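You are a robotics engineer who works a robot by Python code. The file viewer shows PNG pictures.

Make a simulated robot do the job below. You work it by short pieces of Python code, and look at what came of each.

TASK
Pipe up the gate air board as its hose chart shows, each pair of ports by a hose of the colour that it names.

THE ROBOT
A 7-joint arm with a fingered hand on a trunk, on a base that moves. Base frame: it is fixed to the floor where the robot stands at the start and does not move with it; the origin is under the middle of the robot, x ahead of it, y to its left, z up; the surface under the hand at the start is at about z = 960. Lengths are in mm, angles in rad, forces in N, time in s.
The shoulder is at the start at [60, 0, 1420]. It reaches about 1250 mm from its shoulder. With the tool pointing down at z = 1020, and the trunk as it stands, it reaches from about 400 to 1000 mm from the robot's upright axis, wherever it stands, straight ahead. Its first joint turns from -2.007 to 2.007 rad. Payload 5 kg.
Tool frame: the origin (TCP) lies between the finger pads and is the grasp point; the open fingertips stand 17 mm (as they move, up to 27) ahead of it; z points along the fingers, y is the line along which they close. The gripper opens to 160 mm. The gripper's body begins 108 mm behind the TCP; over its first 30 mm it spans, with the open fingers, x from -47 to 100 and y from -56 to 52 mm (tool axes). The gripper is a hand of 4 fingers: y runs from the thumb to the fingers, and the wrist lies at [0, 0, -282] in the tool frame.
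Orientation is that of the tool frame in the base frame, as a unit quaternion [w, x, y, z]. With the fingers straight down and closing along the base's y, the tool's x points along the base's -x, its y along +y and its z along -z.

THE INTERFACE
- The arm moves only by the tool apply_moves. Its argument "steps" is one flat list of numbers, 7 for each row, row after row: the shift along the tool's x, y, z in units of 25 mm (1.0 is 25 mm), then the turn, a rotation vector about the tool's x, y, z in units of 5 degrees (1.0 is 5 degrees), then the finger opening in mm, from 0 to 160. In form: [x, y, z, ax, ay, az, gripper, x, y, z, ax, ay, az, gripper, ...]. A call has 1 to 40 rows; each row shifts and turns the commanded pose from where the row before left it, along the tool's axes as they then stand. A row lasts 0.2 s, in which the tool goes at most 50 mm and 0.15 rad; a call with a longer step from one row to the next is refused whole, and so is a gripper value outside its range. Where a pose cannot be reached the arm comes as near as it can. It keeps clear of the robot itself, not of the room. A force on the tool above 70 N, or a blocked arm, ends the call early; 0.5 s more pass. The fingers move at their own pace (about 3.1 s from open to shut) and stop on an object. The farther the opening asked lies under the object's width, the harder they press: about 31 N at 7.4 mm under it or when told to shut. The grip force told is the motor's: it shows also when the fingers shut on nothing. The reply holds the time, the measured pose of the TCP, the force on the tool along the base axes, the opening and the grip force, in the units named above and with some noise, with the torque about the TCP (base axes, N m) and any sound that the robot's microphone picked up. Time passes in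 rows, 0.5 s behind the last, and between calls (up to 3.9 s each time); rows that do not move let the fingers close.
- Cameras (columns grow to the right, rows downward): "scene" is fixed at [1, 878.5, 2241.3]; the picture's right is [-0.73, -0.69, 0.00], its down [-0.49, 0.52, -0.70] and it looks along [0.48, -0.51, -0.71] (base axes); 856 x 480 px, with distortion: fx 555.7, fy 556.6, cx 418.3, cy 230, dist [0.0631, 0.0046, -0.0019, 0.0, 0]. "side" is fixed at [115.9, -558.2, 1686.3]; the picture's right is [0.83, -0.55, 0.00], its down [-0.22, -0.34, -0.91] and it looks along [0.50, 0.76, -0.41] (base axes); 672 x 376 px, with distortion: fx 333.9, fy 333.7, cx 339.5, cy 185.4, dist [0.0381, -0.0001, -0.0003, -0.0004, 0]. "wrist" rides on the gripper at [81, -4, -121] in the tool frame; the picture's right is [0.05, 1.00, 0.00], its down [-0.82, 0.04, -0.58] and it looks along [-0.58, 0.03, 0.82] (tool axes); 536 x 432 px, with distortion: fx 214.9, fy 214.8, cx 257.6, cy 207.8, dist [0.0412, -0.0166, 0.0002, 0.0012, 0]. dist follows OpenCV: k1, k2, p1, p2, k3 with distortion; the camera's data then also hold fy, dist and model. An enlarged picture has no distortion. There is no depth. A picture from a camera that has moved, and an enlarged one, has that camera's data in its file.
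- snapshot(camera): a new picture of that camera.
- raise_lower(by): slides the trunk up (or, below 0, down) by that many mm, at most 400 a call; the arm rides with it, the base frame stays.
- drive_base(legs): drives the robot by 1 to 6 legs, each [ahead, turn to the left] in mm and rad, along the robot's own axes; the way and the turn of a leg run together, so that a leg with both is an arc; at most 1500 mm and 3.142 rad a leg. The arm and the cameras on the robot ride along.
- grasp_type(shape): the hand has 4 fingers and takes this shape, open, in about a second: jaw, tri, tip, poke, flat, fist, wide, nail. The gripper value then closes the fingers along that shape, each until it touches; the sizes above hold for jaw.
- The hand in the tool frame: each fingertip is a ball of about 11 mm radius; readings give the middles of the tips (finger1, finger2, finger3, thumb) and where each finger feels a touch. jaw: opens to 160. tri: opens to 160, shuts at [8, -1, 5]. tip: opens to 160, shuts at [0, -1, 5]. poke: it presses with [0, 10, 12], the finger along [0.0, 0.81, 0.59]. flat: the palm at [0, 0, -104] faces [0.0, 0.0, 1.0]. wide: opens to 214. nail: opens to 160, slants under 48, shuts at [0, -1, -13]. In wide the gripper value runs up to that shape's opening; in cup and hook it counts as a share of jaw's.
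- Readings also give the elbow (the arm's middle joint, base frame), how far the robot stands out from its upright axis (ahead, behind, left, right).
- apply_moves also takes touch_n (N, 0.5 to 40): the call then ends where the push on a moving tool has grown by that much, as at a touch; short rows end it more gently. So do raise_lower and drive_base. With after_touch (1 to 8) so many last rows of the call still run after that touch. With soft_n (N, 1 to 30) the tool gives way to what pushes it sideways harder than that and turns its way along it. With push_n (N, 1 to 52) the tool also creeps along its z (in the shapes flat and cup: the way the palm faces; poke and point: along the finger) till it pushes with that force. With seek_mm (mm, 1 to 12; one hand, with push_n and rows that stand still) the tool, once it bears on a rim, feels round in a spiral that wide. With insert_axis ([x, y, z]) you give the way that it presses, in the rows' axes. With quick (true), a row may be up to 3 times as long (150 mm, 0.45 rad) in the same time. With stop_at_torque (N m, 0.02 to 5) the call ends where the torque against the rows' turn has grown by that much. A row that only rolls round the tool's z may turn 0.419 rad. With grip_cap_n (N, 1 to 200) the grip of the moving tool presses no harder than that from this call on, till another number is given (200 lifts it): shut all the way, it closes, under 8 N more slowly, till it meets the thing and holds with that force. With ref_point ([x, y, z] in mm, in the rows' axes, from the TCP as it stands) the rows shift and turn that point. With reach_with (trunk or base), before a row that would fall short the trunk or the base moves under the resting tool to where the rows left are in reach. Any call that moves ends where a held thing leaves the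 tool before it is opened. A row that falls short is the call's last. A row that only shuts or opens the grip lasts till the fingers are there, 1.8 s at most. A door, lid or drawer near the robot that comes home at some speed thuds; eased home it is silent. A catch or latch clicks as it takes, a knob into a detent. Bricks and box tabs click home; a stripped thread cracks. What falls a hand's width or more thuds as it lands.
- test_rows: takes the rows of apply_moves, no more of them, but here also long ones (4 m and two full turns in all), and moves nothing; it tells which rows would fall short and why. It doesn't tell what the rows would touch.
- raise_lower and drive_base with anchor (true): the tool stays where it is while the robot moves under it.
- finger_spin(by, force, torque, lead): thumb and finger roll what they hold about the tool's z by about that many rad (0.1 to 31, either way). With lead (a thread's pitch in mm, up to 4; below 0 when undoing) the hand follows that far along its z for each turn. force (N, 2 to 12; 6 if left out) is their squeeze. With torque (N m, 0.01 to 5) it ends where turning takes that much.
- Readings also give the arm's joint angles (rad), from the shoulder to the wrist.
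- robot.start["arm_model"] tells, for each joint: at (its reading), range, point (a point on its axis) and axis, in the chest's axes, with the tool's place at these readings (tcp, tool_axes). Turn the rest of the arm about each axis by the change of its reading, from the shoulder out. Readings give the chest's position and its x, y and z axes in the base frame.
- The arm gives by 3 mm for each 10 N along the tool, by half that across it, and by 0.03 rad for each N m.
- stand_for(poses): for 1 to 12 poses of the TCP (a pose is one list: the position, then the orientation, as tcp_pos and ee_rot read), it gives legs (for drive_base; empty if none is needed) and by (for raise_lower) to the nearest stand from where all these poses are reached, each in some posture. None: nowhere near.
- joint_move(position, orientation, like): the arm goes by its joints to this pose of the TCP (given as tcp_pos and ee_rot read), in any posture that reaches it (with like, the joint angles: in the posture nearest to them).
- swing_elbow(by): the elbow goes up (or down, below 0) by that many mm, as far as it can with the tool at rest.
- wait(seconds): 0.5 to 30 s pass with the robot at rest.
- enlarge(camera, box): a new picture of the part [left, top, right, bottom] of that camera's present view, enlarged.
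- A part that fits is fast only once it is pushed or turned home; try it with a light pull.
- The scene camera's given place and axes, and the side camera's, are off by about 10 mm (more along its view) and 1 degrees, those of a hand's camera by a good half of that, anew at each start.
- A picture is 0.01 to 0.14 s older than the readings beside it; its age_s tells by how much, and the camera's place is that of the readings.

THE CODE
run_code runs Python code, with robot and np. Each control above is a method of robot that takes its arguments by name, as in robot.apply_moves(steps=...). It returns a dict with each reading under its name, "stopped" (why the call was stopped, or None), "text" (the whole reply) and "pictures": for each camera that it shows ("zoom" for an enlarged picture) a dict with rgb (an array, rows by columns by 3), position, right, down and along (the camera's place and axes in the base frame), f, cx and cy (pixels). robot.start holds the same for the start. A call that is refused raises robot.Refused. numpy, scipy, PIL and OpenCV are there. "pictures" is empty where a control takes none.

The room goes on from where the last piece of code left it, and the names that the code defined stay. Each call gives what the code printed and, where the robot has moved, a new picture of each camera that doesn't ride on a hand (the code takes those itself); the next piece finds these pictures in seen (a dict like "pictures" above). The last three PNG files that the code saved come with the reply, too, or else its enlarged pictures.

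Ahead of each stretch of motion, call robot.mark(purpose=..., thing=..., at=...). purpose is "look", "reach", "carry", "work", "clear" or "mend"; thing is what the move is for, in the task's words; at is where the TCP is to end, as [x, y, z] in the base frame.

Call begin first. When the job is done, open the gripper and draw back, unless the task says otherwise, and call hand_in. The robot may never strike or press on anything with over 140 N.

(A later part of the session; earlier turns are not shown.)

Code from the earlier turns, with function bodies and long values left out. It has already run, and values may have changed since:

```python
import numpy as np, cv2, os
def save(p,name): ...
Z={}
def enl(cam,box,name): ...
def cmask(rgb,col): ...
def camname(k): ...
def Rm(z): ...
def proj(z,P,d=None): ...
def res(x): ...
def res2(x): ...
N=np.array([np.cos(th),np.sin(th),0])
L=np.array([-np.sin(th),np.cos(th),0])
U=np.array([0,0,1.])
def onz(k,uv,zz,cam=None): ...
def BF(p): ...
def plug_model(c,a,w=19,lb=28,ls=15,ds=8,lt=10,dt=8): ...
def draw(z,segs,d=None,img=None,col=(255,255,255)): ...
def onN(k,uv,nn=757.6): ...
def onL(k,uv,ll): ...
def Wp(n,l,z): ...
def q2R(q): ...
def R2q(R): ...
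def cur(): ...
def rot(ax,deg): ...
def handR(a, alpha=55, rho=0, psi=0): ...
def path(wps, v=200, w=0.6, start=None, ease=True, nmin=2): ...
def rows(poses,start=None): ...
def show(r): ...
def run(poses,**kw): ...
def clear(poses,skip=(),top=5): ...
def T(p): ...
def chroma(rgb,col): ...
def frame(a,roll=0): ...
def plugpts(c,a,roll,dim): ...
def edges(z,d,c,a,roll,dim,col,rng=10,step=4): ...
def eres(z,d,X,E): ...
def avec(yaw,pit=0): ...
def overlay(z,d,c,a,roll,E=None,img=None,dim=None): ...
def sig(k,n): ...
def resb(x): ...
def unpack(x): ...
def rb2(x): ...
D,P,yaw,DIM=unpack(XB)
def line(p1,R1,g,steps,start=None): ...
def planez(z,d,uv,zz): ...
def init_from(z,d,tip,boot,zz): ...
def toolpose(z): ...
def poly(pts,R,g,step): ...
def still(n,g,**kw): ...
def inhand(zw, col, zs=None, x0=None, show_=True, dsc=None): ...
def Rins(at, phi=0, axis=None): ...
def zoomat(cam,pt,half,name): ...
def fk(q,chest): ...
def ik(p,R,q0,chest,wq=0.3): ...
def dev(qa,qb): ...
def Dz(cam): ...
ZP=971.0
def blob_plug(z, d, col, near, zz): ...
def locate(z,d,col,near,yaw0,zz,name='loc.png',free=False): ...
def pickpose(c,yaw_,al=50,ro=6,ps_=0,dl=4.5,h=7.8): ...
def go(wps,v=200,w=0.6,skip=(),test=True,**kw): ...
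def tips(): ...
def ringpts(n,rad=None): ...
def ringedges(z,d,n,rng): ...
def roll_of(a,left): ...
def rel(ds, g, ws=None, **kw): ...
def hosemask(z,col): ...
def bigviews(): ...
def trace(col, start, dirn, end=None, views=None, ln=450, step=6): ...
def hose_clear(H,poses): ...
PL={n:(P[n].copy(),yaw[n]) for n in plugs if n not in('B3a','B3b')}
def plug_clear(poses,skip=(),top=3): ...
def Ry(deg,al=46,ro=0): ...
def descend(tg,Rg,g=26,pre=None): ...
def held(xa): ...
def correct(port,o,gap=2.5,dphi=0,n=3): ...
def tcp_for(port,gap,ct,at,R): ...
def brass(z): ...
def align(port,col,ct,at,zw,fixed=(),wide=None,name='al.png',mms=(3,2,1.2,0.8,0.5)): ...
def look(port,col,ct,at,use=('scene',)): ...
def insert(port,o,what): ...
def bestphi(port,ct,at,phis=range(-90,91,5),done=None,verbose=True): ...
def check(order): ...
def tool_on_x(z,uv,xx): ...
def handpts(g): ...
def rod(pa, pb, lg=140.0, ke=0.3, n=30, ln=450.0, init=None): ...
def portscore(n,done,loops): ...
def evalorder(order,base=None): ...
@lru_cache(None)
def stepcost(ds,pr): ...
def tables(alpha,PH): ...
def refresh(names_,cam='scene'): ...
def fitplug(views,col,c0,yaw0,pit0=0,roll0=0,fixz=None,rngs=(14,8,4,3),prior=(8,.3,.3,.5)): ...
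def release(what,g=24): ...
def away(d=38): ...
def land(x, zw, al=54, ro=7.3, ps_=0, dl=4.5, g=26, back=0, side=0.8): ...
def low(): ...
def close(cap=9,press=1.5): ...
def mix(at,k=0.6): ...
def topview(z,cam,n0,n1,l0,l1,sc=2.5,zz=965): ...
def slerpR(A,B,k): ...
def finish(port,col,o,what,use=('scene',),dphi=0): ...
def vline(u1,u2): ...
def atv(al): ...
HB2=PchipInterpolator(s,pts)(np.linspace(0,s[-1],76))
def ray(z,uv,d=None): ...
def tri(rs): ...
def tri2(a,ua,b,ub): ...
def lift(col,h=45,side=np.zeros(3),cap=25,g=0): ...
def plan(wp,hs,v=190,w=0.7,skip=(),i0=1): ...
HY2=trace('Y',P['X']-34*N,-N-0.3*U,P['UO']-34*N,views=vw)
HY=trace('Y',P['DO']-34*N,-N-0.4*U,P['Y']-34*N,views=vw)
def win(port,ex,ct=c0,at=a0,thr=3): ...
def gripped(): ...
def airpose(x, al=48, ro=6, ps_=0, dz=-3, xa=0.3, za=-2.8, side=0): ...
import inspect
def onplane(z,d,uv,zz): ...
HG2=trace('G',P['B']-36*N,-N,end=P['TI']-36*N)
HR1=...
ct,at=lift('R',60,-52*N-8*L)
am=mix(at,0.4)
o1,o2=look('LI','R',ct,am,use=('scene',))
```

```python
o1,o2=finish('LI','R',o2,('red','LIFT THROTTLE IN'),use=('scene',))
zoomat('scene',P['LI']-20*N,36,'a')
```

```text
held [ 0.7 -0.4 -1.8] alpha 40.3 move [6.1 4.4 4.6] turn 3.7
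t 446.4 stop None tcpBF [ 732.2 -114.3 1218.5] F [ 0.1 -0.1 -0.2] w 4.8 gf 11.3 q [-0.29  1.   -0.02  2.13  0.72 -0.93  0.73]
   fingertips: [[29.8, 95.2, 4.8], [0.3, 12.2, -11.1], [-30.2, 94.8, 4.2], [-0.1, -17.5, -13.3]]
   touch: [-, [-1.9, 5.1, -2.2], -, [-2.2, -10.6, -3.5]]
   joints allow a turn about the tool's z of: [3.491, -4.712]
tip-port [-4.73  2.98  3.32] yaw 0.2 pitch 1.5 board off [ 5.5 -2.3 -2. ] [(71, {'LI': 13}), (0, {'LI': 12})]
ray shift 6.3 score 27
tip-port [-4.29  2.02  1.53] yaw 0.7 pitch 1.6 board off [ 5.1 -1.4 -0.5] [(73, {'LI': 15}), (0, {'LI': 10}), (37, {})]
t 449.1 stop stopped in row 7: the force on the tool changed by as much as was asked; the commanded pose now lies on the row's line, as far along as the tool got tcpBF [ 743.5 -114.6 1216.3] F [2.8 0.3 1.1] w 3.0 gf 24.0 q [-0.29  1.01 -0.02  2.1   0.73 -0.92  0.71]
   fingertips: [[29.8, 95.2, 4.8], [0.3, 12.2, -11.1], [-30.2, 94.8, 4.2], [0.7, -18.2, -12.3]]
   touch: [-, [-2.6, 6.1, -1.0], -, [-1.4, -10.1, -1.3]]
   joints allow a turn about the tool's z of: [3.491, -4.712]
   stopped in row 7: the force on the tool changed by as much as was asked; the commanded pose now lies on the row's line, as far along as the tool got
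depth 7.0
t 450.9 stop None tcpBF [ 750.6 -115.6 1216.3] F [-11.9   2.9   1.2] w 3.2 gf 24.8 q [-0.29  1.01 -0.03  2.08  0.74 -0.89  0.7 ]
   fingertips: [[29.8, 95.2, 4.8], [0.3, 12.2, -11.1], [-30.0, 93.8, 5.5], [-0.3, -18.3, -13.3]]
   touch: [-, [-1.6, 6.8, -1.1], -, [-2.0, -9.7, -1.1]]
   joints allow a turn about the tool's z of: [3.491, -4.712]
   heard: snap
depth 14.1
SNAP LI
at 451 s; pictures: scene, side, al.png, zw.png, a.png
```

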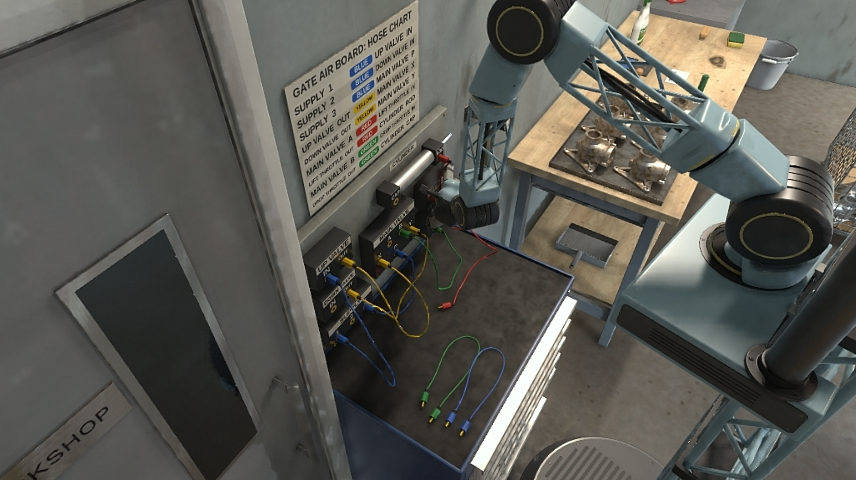

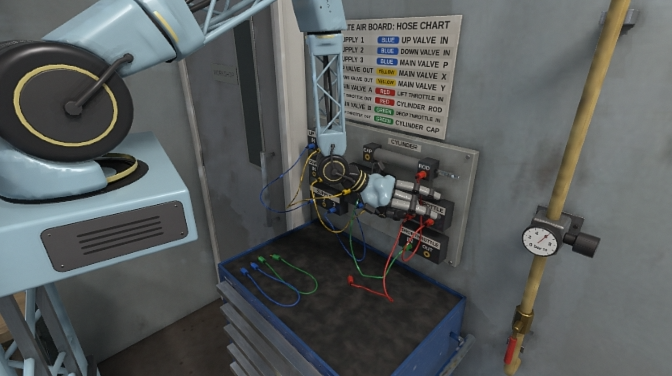

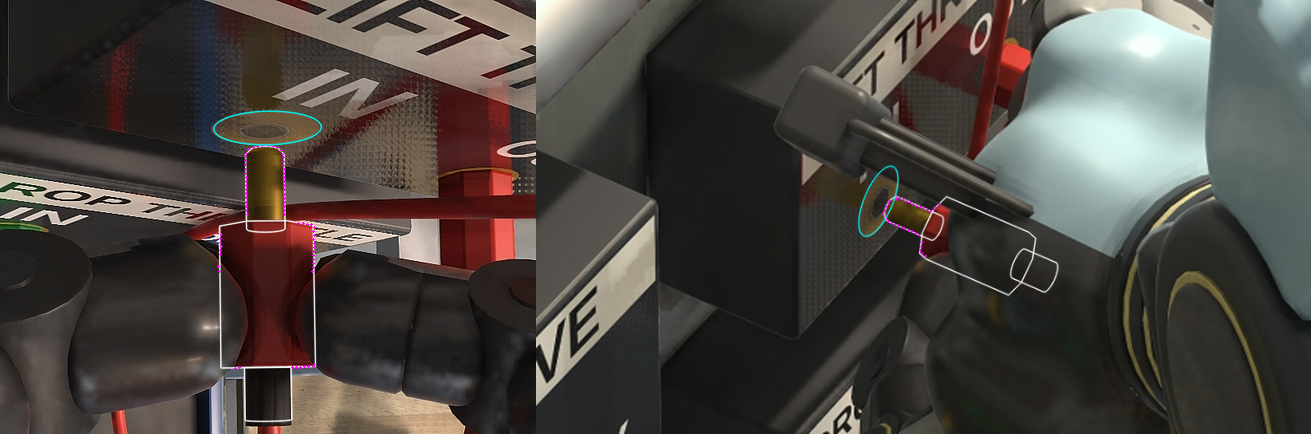

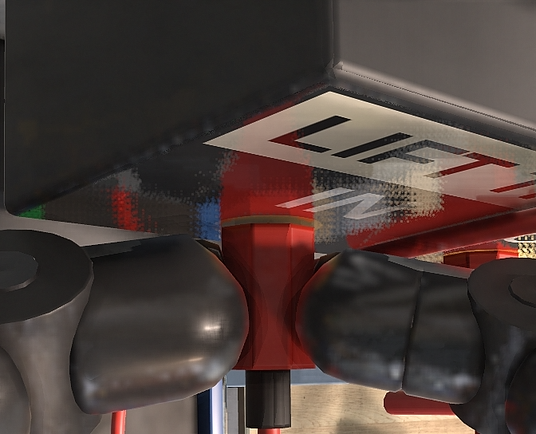

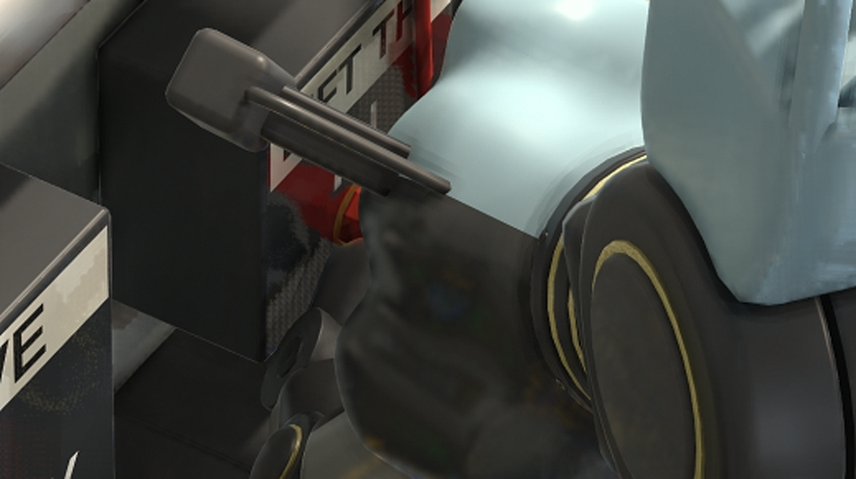

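```python
release('red plug in LIFT THROTTLE IN')
z=zoomat('scene',Wp(635,45,971),36,'tmp'); x=locate(z,D['scene'],'R',Wp(635,45,ZP),np.radians(50),ZP); PL['R2a']=(x[:3],x[3])
ca,ya=PL['R2a']
HR2=trace('R',ca-22*avec(ya)-3*U,-avec(ya),end=P['LI']-36*N)
print(np.array([BF(h) for h in HR2[::5]]).round())
for ps_ in (32,24,16,8,0,-10,-20):
    tg,Rg=pickpose(ca,ya,al=52,ro=6.9,ps_=ps_,dl=5.5)
    print(ps_,hose_clear(HG2,[(tg,Rg,25)])[:3],hose_clear(HR2[8:],[(tg,Rg,25)])[:3])
```

```text
t 452.5 stop None tcpBF [ 750.1 -117.1 1215. ] F [-0.4  0.2 -1.2] w 24.9 gf 0.1 q [-0.29  1.01 -0.03  2.09  0.73 -0.9   0.7 ]
   fingertips: [[29.4, 123.9, -13.7], [-0.3, 23.4, -12.0], [-30.2, 124.5, -13.8], [0.6, -25.0, -13.3]]
   joints allow a turn about the tool's z of: [3.491, -4.712]
plug [636.3  16.1 971. ] yaw 49.5 pitch 0.4 roll -3.4 inl 95 97
[[ 6.220e+02 -1.000e+00  9.680e+02]
 [ 6.320e+02 -2.800e+01  9.760e+02]
 [ 6.340e+02 -5.600e+01  9.850e+02]
 [ 6.320e+02 -8.400e+01  9.950e+02]
 [ 6.290e+02 -1.120e+02  1.005e+03]
 [ 6.230e+02 -1.400e+02  1.016e+03]
 [ 6.070e+02 -1.600e+02  1.030e+03]
 [ 5.870e+02 -1.650e+02  1.051e+03]
 [ 5.820e+02 -1.580e+02  1.078e+03]
 [ 5.920e+02 -1.400e+02  1.099e+03]
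 [ 6.140e+02 -1.300e+02  1.117e+03]
 [ 6.340e+02 -1.240e+02  1.138e+03]
 [ 6.560e+02 -1.220e+02  1.158e+03]
 [ 6.790e+02 -1.190e+02  1.177e+03]
 [ 7.000e+02 -1.140e+02  1.198e+03]
 [ 7.220e+02 -1.120e+02  1.218e+03]]
32 [((-8, 0, 57), 'f1'), ((13, 0, 49), 'f2'), ((45, 0, 44), 'nail')] [((-2, 0, 0), 'f2'), ((5, 0, 9), 'f3'), ((30, 0, 9), 'f1')]
24 [((-3, 0, 56), 'f1'), ((6, 0, 49), 'f2'), ((38, 0, 55), 'f3')] [((-4, 0, 9), 'f3'), ((2, 0, 0), 'f2'), ((36, 0, 8), 'f1')]
16 [((1, 0, 51), 'f2'), ((3, 0, 55), 'f1'), ((31, 0, 55), 'f3')] [((-10, 0, 9), 'f3'), ((7, 0, 2), 'f2'), ((42, 0, 6), 'f1')]
8 [((-5, 0, 51), 'f2'), ((9, 0, 54), 'f1'), ((23, 0, 55), 'f3')] [((-6, 0, 8), 'f3'), ((14, 0, 1), 'f2'), ((39, 0, 10), 'palm')]
0 [((-4, 0, 51), 'f2'), ((16, 0, 54), 'f1'), ((18, 0, 55), 'f3')] [((-4, 0, 8), 'f3'), ((18, 0, 4), 'f2'), ((24, 0, 10), 'palm')]
-10 [((-11, 0, 51), 'f2'), ((11, 0, 55), 'f3'), ((21, 0, 53), 'f1')] [((0, 0, 8), 'f3'), ((7, 0, 11), 'palm'), ((16, 0, 35), 'wr')]
-20 [((-4, 0, 53), 'f2'), ((4, 0, 55), 'f3'), ((12, 0, 56), 'palm')] [((-10, 0, 35), 'wr'), ((0, 0, 11), 'palm'), ((5, 0, 9), 'f3')]
at 453 s; pictures: scene, side, tmp.png, loc.png, tr.png
```

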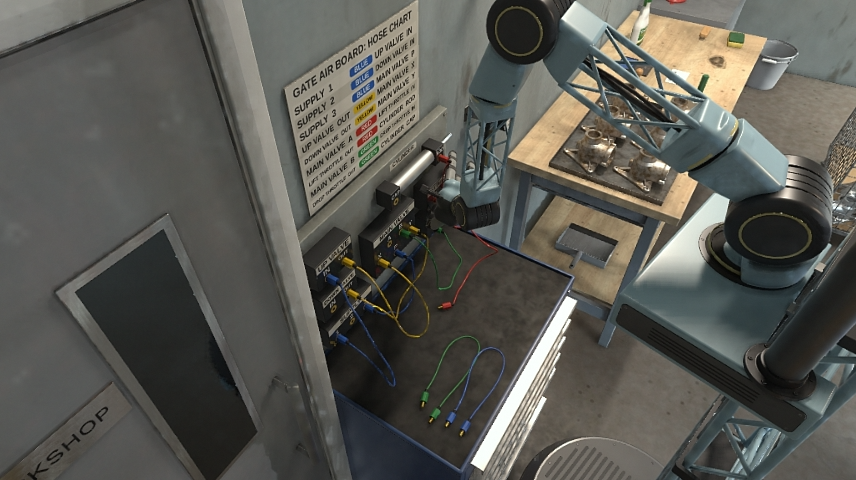

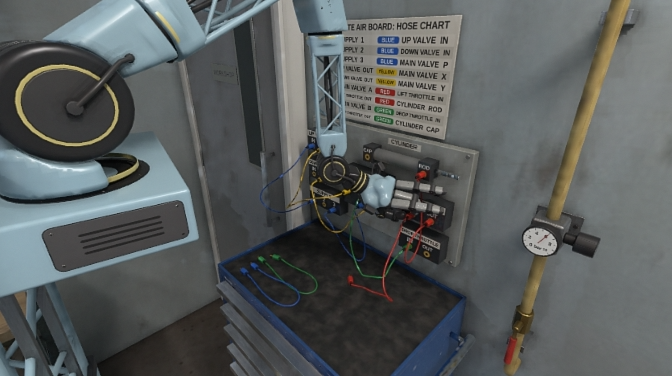

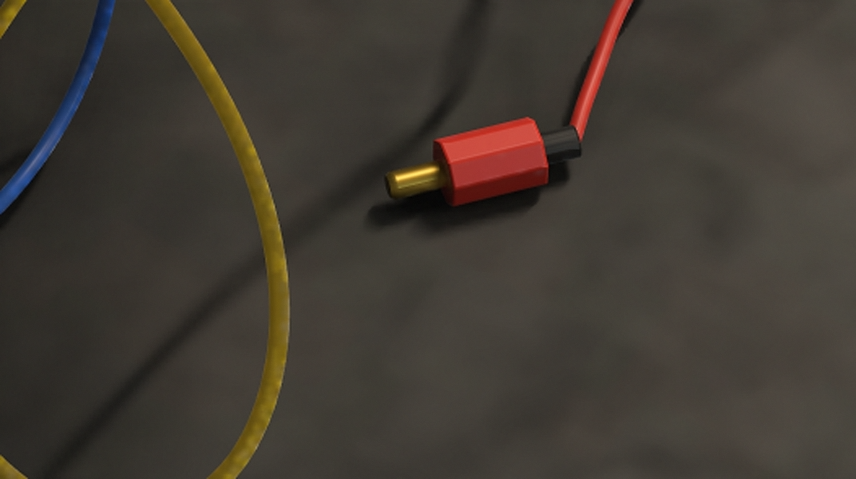

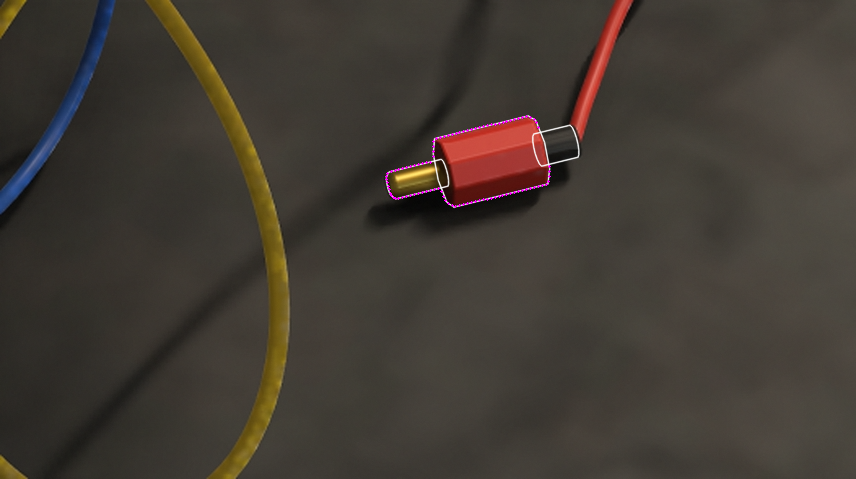

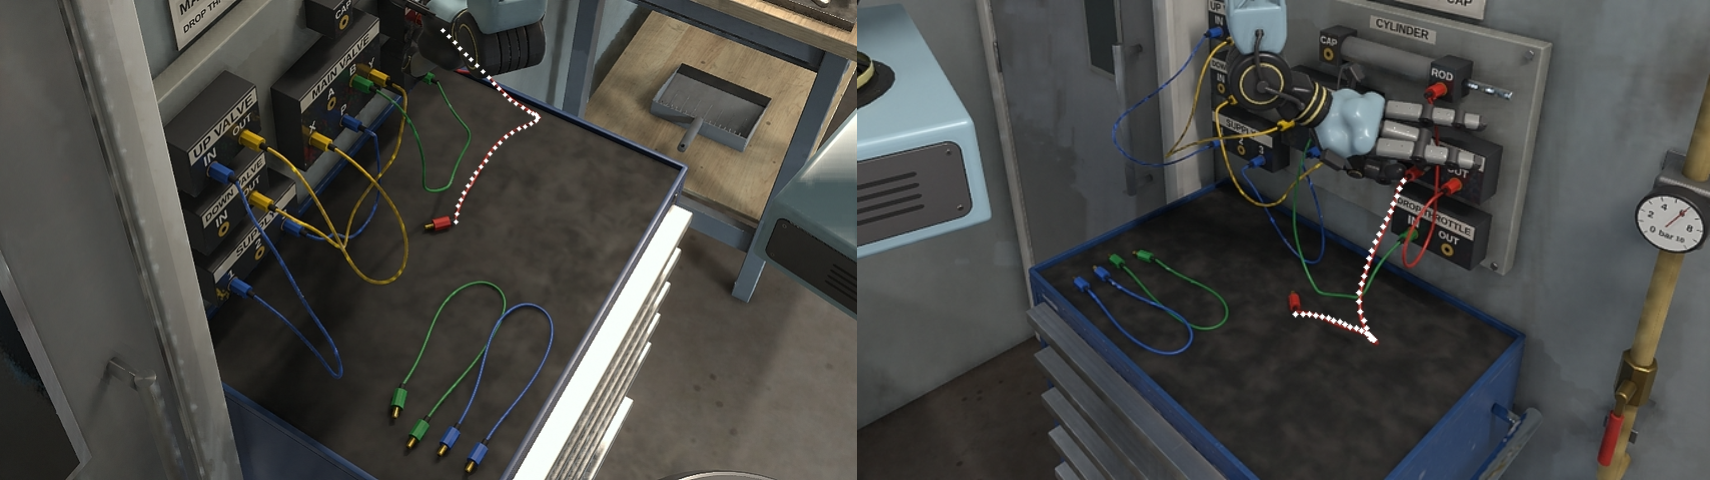

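```python
p,R=cur(); pa,Ra=away(42)
tg,Rg=pickpose(ca,ya,al=52,ro=6.9,ps_=10,dl=5.5); print(BF(tg))
wp=[(pa,Ra,25),(Wp(630,-45,1235),slerpR(R,Rg,0.25),25),(Wp(560,15,1110),slerpR(R,Rg,0.8),25),(Wp(575,22,1012),Rg,25),(tg+20*U,Rg,25)]
ps=plan(wp,dict(HG2=HG2,HR2=HR2[8:],HR1=HR1,HY2=HY2),v=190,w=0.7,skip=('R2a',))
for i in range(4,len(ps)): print(i,BF(ps[i][0]).round(),hose_clear(HG2,[ps[i]])[:2],hose_clear(HR2[8:],[ps[i]])[:1],BF(ps[i][0]+ps[i][1]@np.array([30,125,-15])).round())
```

```text
[642.1  15.9 968.5]
rows 15
HG2 [((-8, 12, 47), 'f2'), ((10, 13, 56), 'f3')]
HR2 [((0, 11, 9), 'f3'), ((21, 0, 66), 'nail')]
HR1 [((7, 0, 74), 'f1'), ((14, 0, 63), 'f2')]
HY2 [((131, 2, 10), 'th'), ((153, 1, 8), 'palm')]
[((10.5, 0), ('f1', 'ROD')), ((21.2, 0), ('nail', 'LI')), ((26.5, 0), ('th', 'LI'))]
[((19.2, 13), ('f3', 'tray')), ((20.5, 13), ('nail', 'tray')), ((20.6, 0), ('f1', 'CYL'))]
every row is in reach
4 [ 628.  -43. 1235.] [((69, 0, 11), 'th'), ((89, 0, 10), 'nail')] [((98, 0, 59), 'nail')] [ 653. -134. 1323.]
5 [ 604.  -25. 1220.] [((85, 0, 14), 'th'), ((89, 0, 12), 'nail')] [((104, 0, 66), 'f1')] [ 640. -120. 1300.]
6 [ 584.  -10. 1192.] [((91, 0, 16), 'nail'), ((94, 0, 17), 'th')] [((80, 0, 51), 'f3')] [ 630. -106. 1266.]
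7 [ 570.    2. 1160.] [((95, 0, 18), 'nail'), ((99, 0, 18), 'f2')] [((53, 0, 48), 'f3')] [ 624.  -94. 1228.]
8 [ 561.   12. 1125.] [((93, 0, 22), 'nail'), ((96, 0, 22), 'f2')] [((25, 0, 43), 'f3')] [ 624.  -83. 1186.]
9 [ 561.   18. 1088.] [((70, 0, 61), 'f3'), ((87, 0, 28), 'nail')] [((20, 0, 40), 'f3')] [ 632.  -75. 1144.]
10 [ 565.   20. 1052.] [((39, 0, 59), 'f3'), ((54, 0, 63), 'f1')] [((40, 0, 37), 'f3')] [ 642.  -71. 1102.]
11 [ 573.   22. 1015.] [((22, 0, 56), 'f3'), ((26, 0, 57), 'f1')] [((5, 0, 10), 'f3')] [ 655.  -67. 1063.]
12 [603.  20. 995.] [((13, 0, 46), 'f2'), ((16, 0, 56), 'f1')] [((0, 0, 9), 'f3')] [ 685.  -68. 1043.]
13 [629.  17. 990.] [((-8, 0, 47), 'f2'), ((14, 0, 56), 'f3')] [((2, 0, 9), 'f3')] [ 711.  -71. 1037.]
14 [642.  16. 988.] [((-8, 0, 50), 'f2'), ((10, 0, 56), 'f3')] [((5, 0, 9), 'f3')] [ 724.  -73. 1036.]
at 453 s; pictures: scene, side
```

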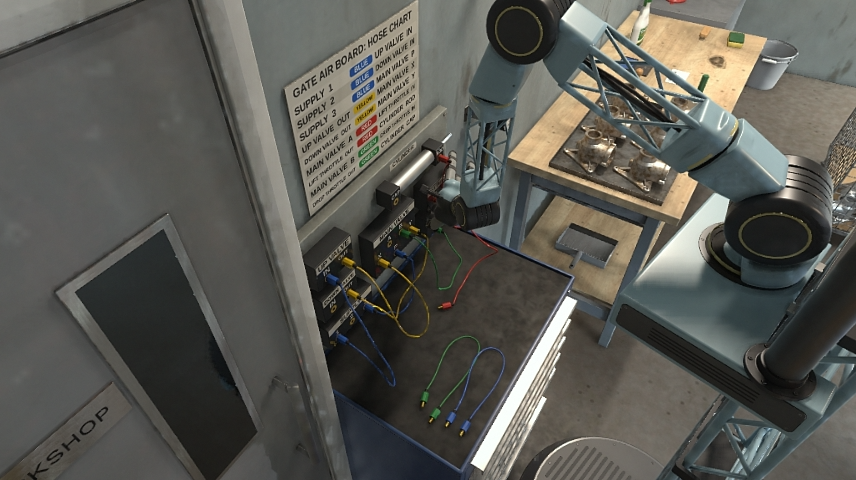

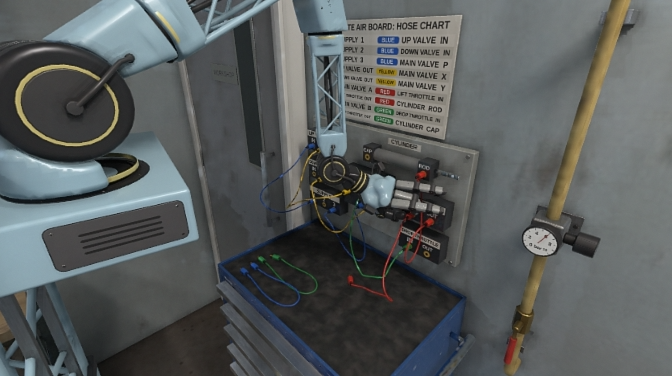

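```python
v_=-R[:,2]; v_=v_-(v_@N)*N; v_/=np.linalg.norm(v_)
robot.mark(purpose='reach',thing='other plug of the second red hose',at=tg.round().tolist())
wp=[(p-40*N+17*v_,R,25),(Wp(630,-45,1232),slerpR(R,Rg,0.25),25),(Wp(562,18,1115),slerpR(R,Rg,0.8),25),(Wp(590,22,1022),Rg,25),(tg+23*U,Rg,25)]
ps=plan(wp,dict(HG2=HG2,HR2=HR2[8:],HR1=HR1),v=190,w=0.7,skip=('R2a',),i0=0)
go(wp,v=190,w=0.7)
zw=enl('wrist',[170,125,360,275],'zw'); x=locate(zw,D['wrist'],'R',ca,ya,970.5)
p,R=cur(); zoomat('scene',p+20*U-30*L,60,'a')
```

```text
rows 15
HG2 [((-9, 13, 47), 'f2'), ((8, 14, 56), 'f3')]
HR2 [((8, 14, 10), 'f3'), ((14, 0, 67), 'th')]
HR1 [((-5, 0, 60), 'f2'), ((-4, 0, 72), 'f1')]
[((6.0, 0), ('nail', 'LI')), ((6.9, 0), ('th', 'LI')), ((8.6, 0), ('f2', 'LI'))]
[((6.3, 0), ('f1', 'CYL')), ((12.4, 0), ('nail', 'LIFT')), ((15.3, 0), ('th', 'LIFT'))]
every row is in reach
[((6.3, 0), ('f1', 'CYL')), ((12.4, 0), ('nail', 'LIFT')), ((15.3, 0), ('th', 'LIFT'))]
t 455.9 stop None tcpBF [642.1  13.8 991.6] F [-0.1 -0.5  0. ] w 25.1 gf 0.0 q [-0.    1.48 -0.04  1.95 -0.7  -1.15  1.22]
   fingertips: [[29.9, 124.5, -15.0], [-0.3, 23.4, -12.0], [-29.8, 123.7, -14.8], [0.6, -25.0, -13.3]]
   joints allow a turn about the tool's z of: [2.967, -2.793]
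   err [ 0.1 -2.1  0.1] [-0.34 -0.12  0.05]
plug [638.3  15.7 970.6] yaw 49.2 pitch -0.3 roll 1.9 inl 76 82
at 456 s; pictures: scene, side, zw.png, loc.png, a.png
```

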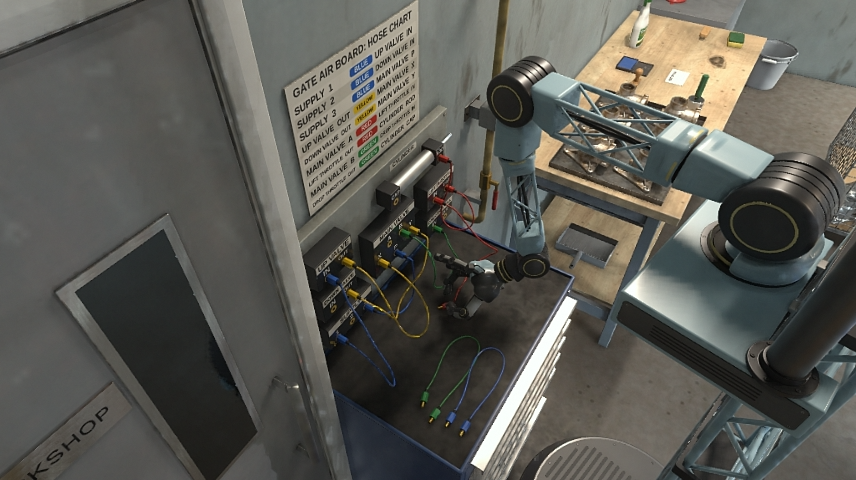

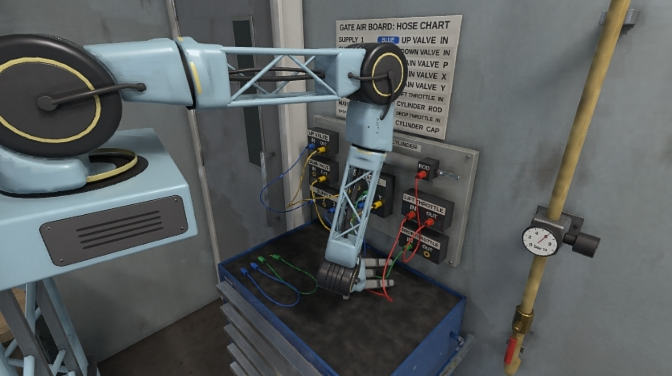

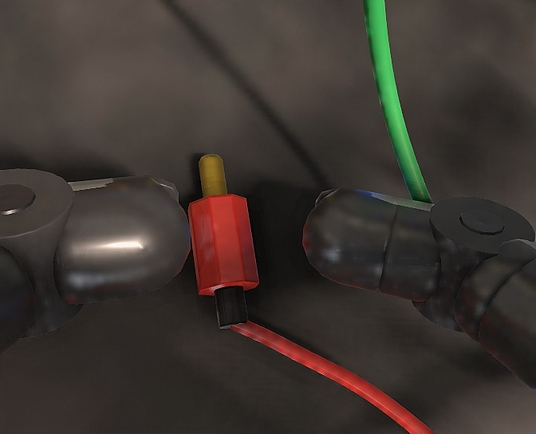

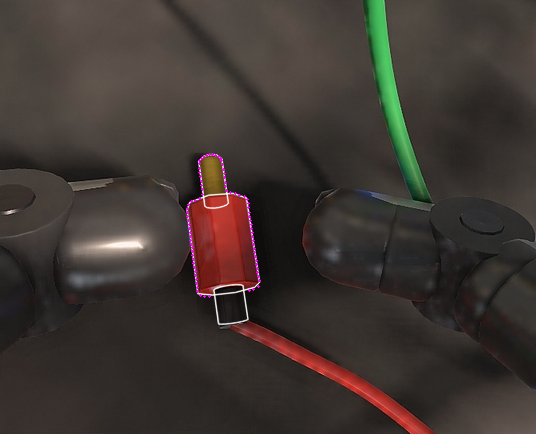

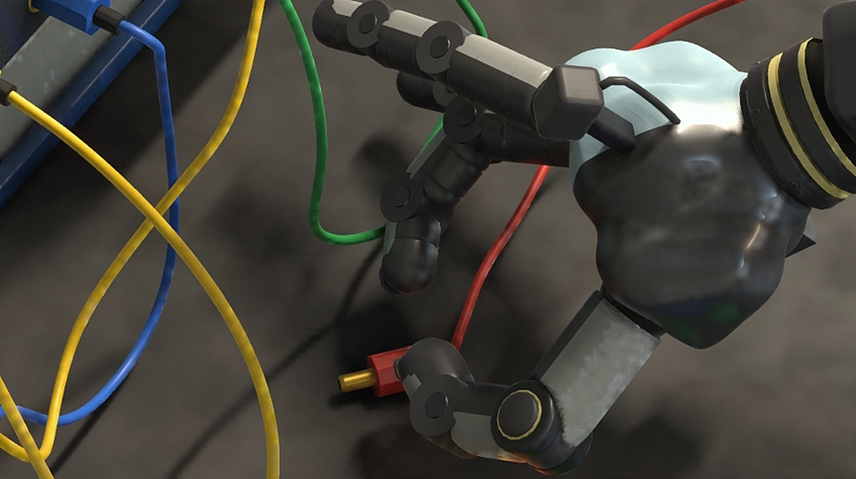

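```python
land(x,zw,al=52,ro=6.9,ps_=10,dl=5.5,side=2.5,g=25); print(low())
zw=enl('wrist',[170,125,360,275],'zw'); x2=locate(zw,D['wrist'],'R',x[:3],x[3],970.5)
pp,RR=toolpose(zw); c_t=RR.T@(x2[:3]-pp); print(c_t.round(1))
if low()<978 and np.linalg.norm((x2[:3]-x[:3])[:2])<4: close(); print(gripped()); zw=enl('wrist',[205,160,305,240],'zw')
```

```text
shift [1.3 2.  0. ] h 22.6 turn 0.0
t 458.6 stop stopped in row 9: the force on the tool changed by as much as was asked; the commanded pose now lies on the row's line, as far along as the tool got tcpBF [641.5  17.8 967.1] F [ 1.1 -0.1  2.6] w 24.8 gf 0.0 q [-0.    1.53 -0.03  1.9  -0.69 -1.15  1.21]
   fingertips: [[29.9, 124.5, -15.0], [-0.3, 23.4, -12.0], [-29.7, 125.0, -15.1], [0.6, -25.0, -13.3]]
   touch: [-, -, [-37.9, 124.3, -9.3], [-8.4, -25.9, -1.5]]
   joints allow a turn about the tool's z of: [2.793, -2.618]
   stopped in row 9: the force on the tool changed by as much as was asked; the commanded pose now lies on the row's line, as far along as the tool got
tips [[722.7, -69.9, 1015.5], [648.3, -5.5, 977.2], [698.3, -98.4, 969.2], [617.2, 31.3, 972.5]]
974.8842562165653
plug [638.8  16.2 970.6] yaw 49.6 pitch -0.3 roll 5.3 inl 85 94
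[ 0.4  0.7 -4.5]
t 460.6 stop None tcpBF [642.5  17.2 967.4] F [ 0.5 -0.8  5.9] w 8.7 gf 8.9 q [-0.01  1.53 -0.03  1.91 -0.67 -1.15  1.2 ]
   mean force: [0.22, -0.91, 5.74]
   fingertips: [[29.8, 102.7, 0.6], [-0.1, 13.2, -12.6], [-30.2, 122.0, -11.9], [-0.4, -19.9, -13.8]]
   touch: [-, [-2.9, 6.3, -8.3], [-37.1, 120.4, -7.9], [-2.9, -11.0, -7.5]]
   joints allow a turn about the tool's z of: [2.793, -2.618]
tips [[719.6, -46.9, 1004.6], [642.4, 1.6, 976.9], [699.0, -95.8, 968.4], [620.7, 26.2, 972.8]]
True
at 461 s; pictures: scene, side, loc.png, zw.png
```

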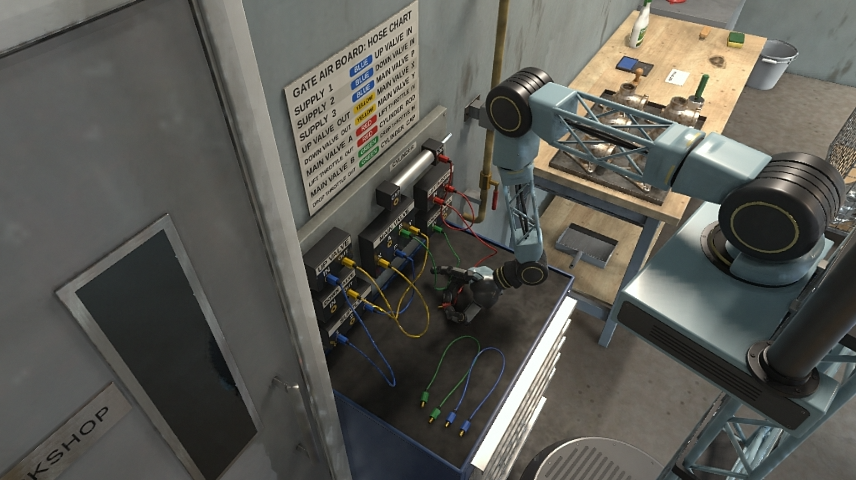

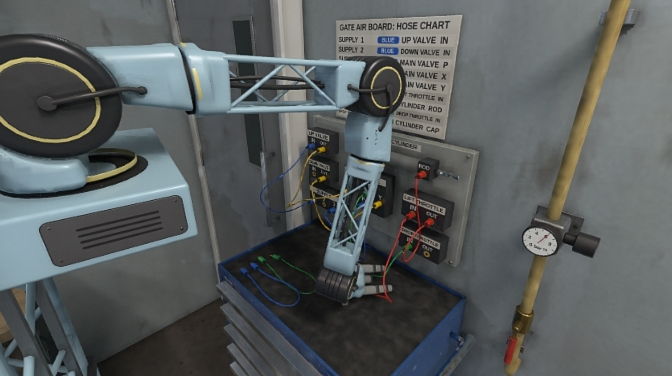

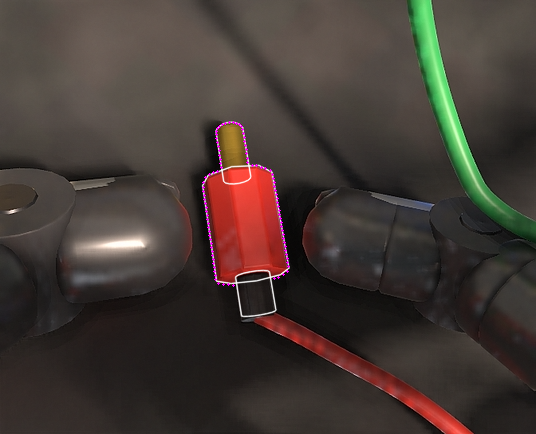

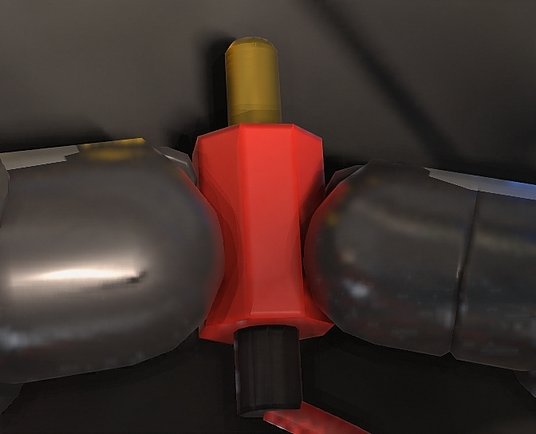

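```python
del PL['R2a']
robot.mark(purpose='carry',thing='red plug to MAIN VALVE A',at=(P['A']-20*N).round().tolist())
r=rel([8*U-2*N,8*U-16*N+2*L,14*U-26*N+6*L,22*U-26*N+8*L,22*U-16*N+6*L,12*U-6*N+3*L],0,grip_cap_n=25)
zw=enl('wrist',[205,160,305,240],'zw'); os.remove('zw.png'); al=np.radians(46)
ct,at=inhand(zw,'R',x0=(np.array([-0.5,-1.6,-2.5]),np.array([np.cos(al),0,np.sin(al)])))
am=mix(at,0.4); o=bestphi('A',ct,am,phis=range(70,112,2))
p,R=cur(); zoomat('scene',p+20*U-50*L+30*N,75,'a'); zoomat('side',p+20*U-80*L+30*N,70,'b')
```

```text
t 462.4 stop None tcpBF [ 551.9   41.4 1053.3] F [-0.2  0.  -1.2] w 5.7 gf 10.7 q [-0.01  1.42 -0.03  2.22 -0.63 -1.31  1.07]
   fingertips: [[29.7, 93.6, 5.9], [0.2, 13.5, -10.7], [-30.0, 93.8, 6.0], [0.2, -18.1, -12.7]]
   touch: [-, [-0.8, 5.9, -5.6], -, [-2.8, -9.8, -3.7]]
   joints allow a turn about the tool's z of: [3.316, -2.793]
in hand c [ 0.8 -0.9 -5. ] alpha 48.4 side -5.0 sd [0.1 0.  0.1] [0.1 0.3] off [0. 0. 0.] n 108 0
A 78:-1f1/CYL 80:3f1/CYL 82:6 84:10 86:8 88:5 90:3cam/DO 92:1cam/DO 94:1cam/DO 96:1cam/DO 98:3cam/DO 100:4th/P 102:2th/P 104:1th/P 106:-1th/P 108:-3th/P
at 464 s; pictures: scene, side, ih.png, a.png, b.png
```

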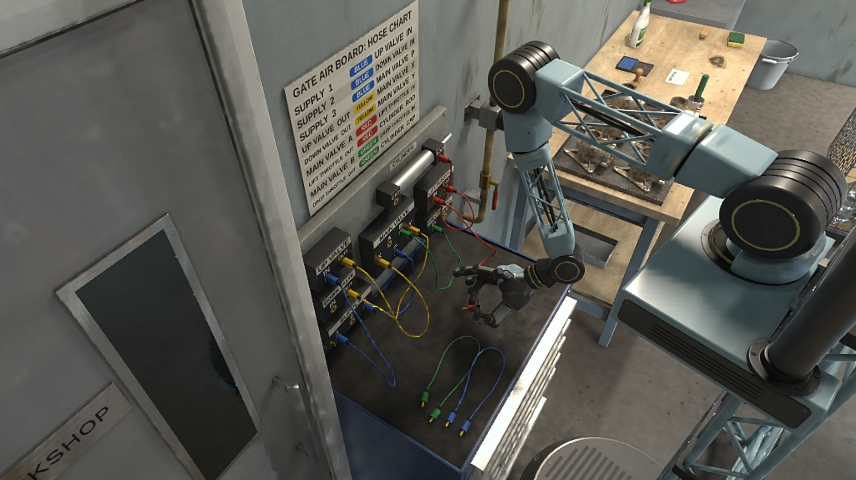

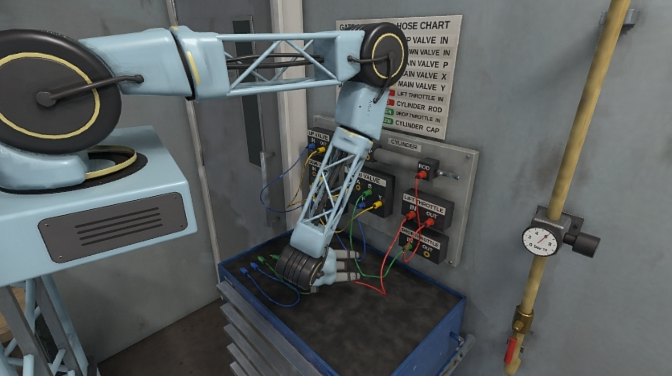

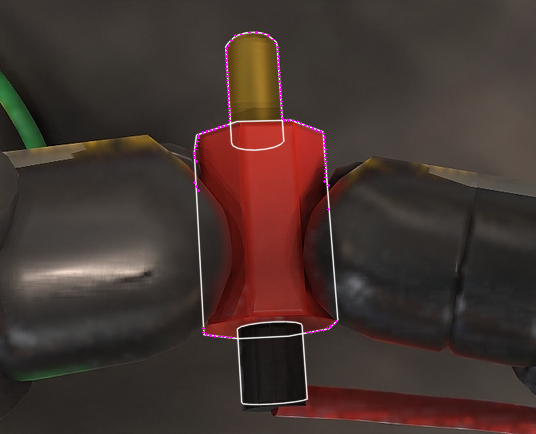

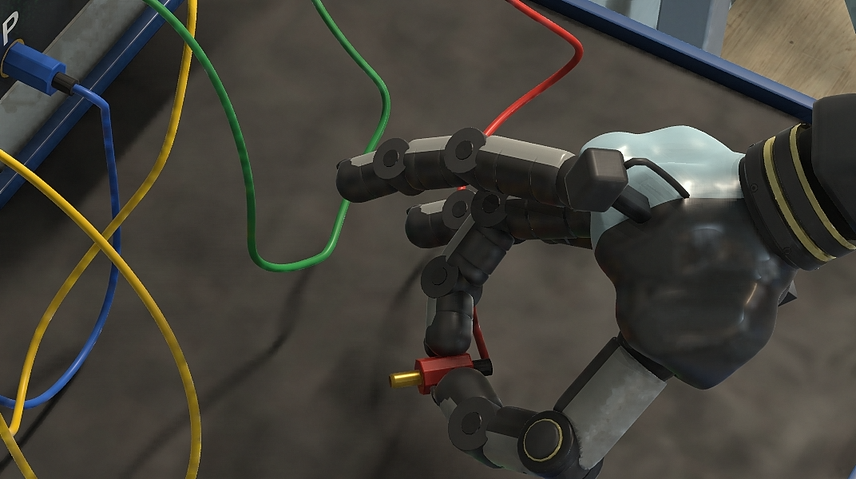

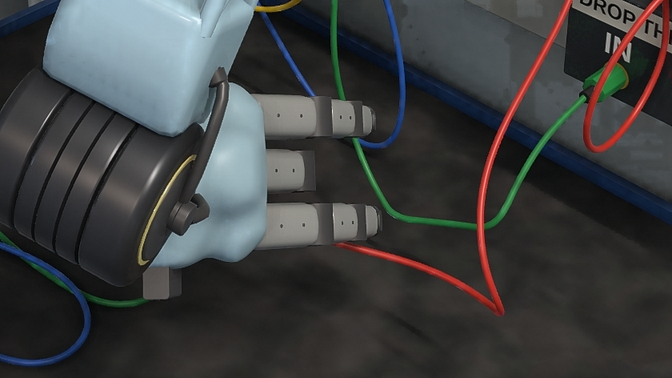

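```python
Ri=Rins(am,84); pre=tcp_for('A',9,ct,am,Ri); print(BF(pre))
print(np.array([BF(h) for h in HY2[::5]]).round())
wp=[(Wp(590,25,1190),slerpR(R,Ri,0.4),0),(Wp(635,45,1255),slerpR(R,Ri,0.92),0),(pre-42*N-18*L+8*U,Ri,0),(pre,Ri,0)]
ps=plan(wp,dict(HG2=HG2,HY2=HY2,HY=HY,HB2=HB2),v=170,w=0.7)
for i in range(4,len(ps)): print(i,BF(ps[i][0]).round(),hose_clear(HY2,[ps[i]])[:3],hose_clear(HG2,[ps[i]])[:1])
```

```text
[ 728.3   95.3 1231.3]
[[ 724.  145. 1208.]
 [ 694.  150. 1206.]
 [ 666.  157. 1207.]
 [ 639.  171. 1210.]
 [ 613.  187. 1210.]
 [ 589.  203. 1207.]
 [ 568.  220. 1195.]
 [ 570.  243. 1178.]
 [ 592.  261. 1171.]
 [ 615.  268. 1185.]
 [ 631.  268. 1210.]
 [ 646.  266. 1236.]
 [ 661.  265. 1262.]
 [ 676.  265. 1288.]
 [ 697.  262. 1309.]
 [ 720.  266. 1328.]]
rows 16
HG2 [((28, 12, 4), 'nail'), ((30, 11, 9), 'th')]
HY2 [((-8, 11, 20), 'palm'), ((-2, 13, 14), 'th')]
HY [((18, 14, 4), 'cam'), ((24, 14, 12), 'palm')]
HB2 [((29, 14, 33), 'wr'), ((78, 14, 10), 'cam')]
[((20.9, 14), ('th', 'P')), ((20.9, 14), ('th', 'X')), ((22.2, 14), ('cam', 'DO'))]
[((10.4, 14), ('f1', 'CYL')), ((23.7, 14), ('nail', 'MAIN')), ((26.8, 14), ('th', 'MAIN'))]
every row is in reach
4 [ 584.   26. 1175.] [((132, 0, 25), 'th'), ((141, 0, 23), 'cam'), ((143, 0, 12), 'nail')] [((77, 0, 9), 'f1')]
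5 [ 591.   25. 1193.] [((123, 0, 23), 'th'), ((132, 0, 23), 'cam'), ((133, 0, 24), 'palm')] [((77, 0, 14), 'nail')]
6 [ 598.   25. 1208.] [((116, 0, 22), 'th'), ((120, 0, 24), 'palm'), ((121, 0, 23), 'cam')] [((75, 0, 13), 'nail')]
7 [ 603.   26. 1222.] [((106, 0, 24), 'palm'), ((108, 0, 21), 'th'), ((110, 0, 23), 'cam')] [((74, 0, 11), 'nail')]
8 [ 608.   29. 1234.] [((92, 0, 24), 'palm'), ((97, 0, 23), 'cam'), ((100, 0, 20), 'th')] [((72, 0, 10), 'nail')]
9 [ 615.   33. 1245.] [((75, 0, 24), 'palm'), ((83, 0, 23), 'cam'), ((92, 0, 18), 'th')] [((67, 0, 12), 'th')]
10 [ 624.   39. 1253.] [((55, 0, 23), 'palm'), ((67, 0, 23), 'cam'), ((81, 0, 19), 'th')] [((57, 0, 11), 'th')]
11 [ 642.   49. 1254.] [((27, 0, 23), 'palm'), ((47, 0, 21), 'cam'), ((59, 0, 22), 'th')] [((41, 0, 10), 'th')]
12 [ 668.   67. 1245.] [((-8, 0, 20), 'palm'), ((27, 0, 20), 'th'), ((30, 0, 27), 'wr')] [((30, 0, 9), 'th')]
13 [ 696.   82. 1237.] [((-7, 0, 25), 'palm'), ((3, 0, 17), 'th'), ((3, 0, 26), 'wr')] [((28, 0, 4), 'nail')]
14 [ 718.   91. 1233.] [((-2, 0, 14), 'th'), ((-2, 0, 25), 'wr'), ((-1, 0, 16), 'palm')] [((33, 0, 1), 'nail')]
15 [ 728.   95. 1231.] [((0, 0, 24), 'wr'), ((2, 0, 13), 'th'), ((4, 0, 15), 'palm')] [((36, 0, 0), 'nail')]
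at 464 s; pictures: scene, side
```

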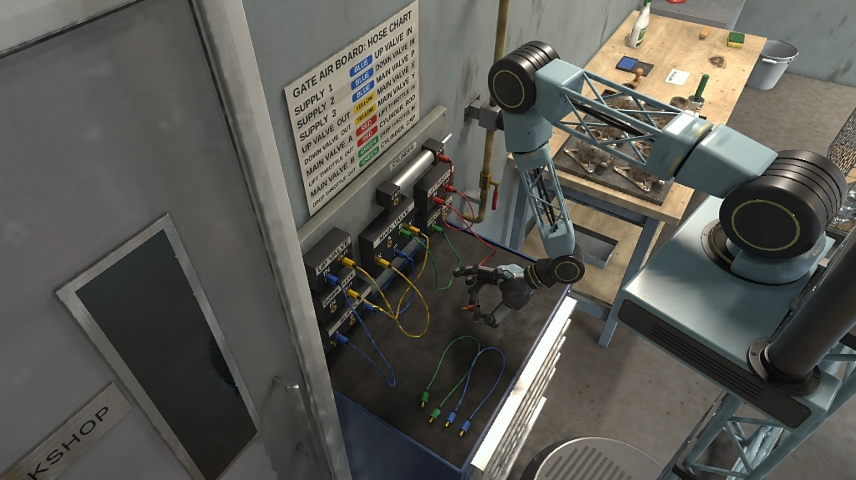

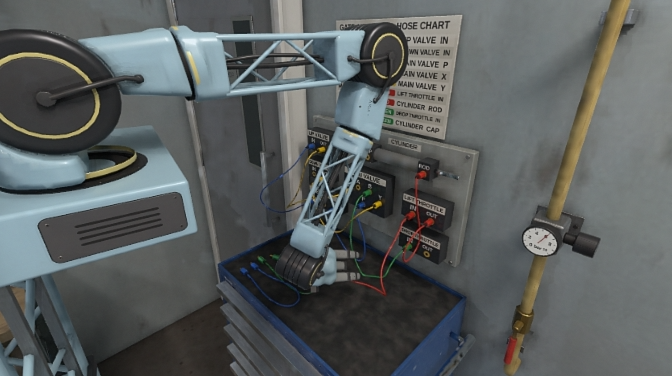

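```python
go(wp,v=160,w=0.7)
o1,o2=look('A','R',ct,am,use=('side',))
z=robot.snapshot(camera='wrist')['pictures']['wrist']; save(z,'c.png')
```

```text
[((10.4, 16), ('f1', 'CYL')), ((23.7, 16), ('nail', 'MAIN')), ((26.8, 16), ('th', 'MAIN'))]
t 467.6 stop None tcpBF [ 728.2   92.9 1230.1] F [-0.2  1.  -0.2] w 4.6 gf 11.5 q [-0.64  1.32  0.14  1.78  1.25 -1.66  0.04]
   fingertips: [[29.7, 92.2, 5.4], [0.2, 13.5, -10.7], [-30.4, 92.2, 6.2], [0.3, -17.4, -13.1]]
   touch: [-, [-2.1, 6.6, -3.4], -, [-3.7, -10.4, -3.2]]
   joints allow a turn about the tool's z of: [3.142, -2.967]
   err [-0.1 -2.3 -1.2] [0.07 0.34 0.03]
tip-port [-10.01  -4.23  -1.97] yaw 4.7 pitch 0.3 board off [ 4.2  0.5 -1.4] [(81, {'A': 48}), (0, {'A': 48})]
ray shift 2.8 score 52
tip-port [-9.12 -6.89 -2.17] yaw 4.0 pitch 0.2 board off [ 3.6  1.5 -1.4] [(78, {'A': 48}), (0, {'A': 48}), (58, {})]
at 468 s; pictures: scene, side, al.png, c.png
```

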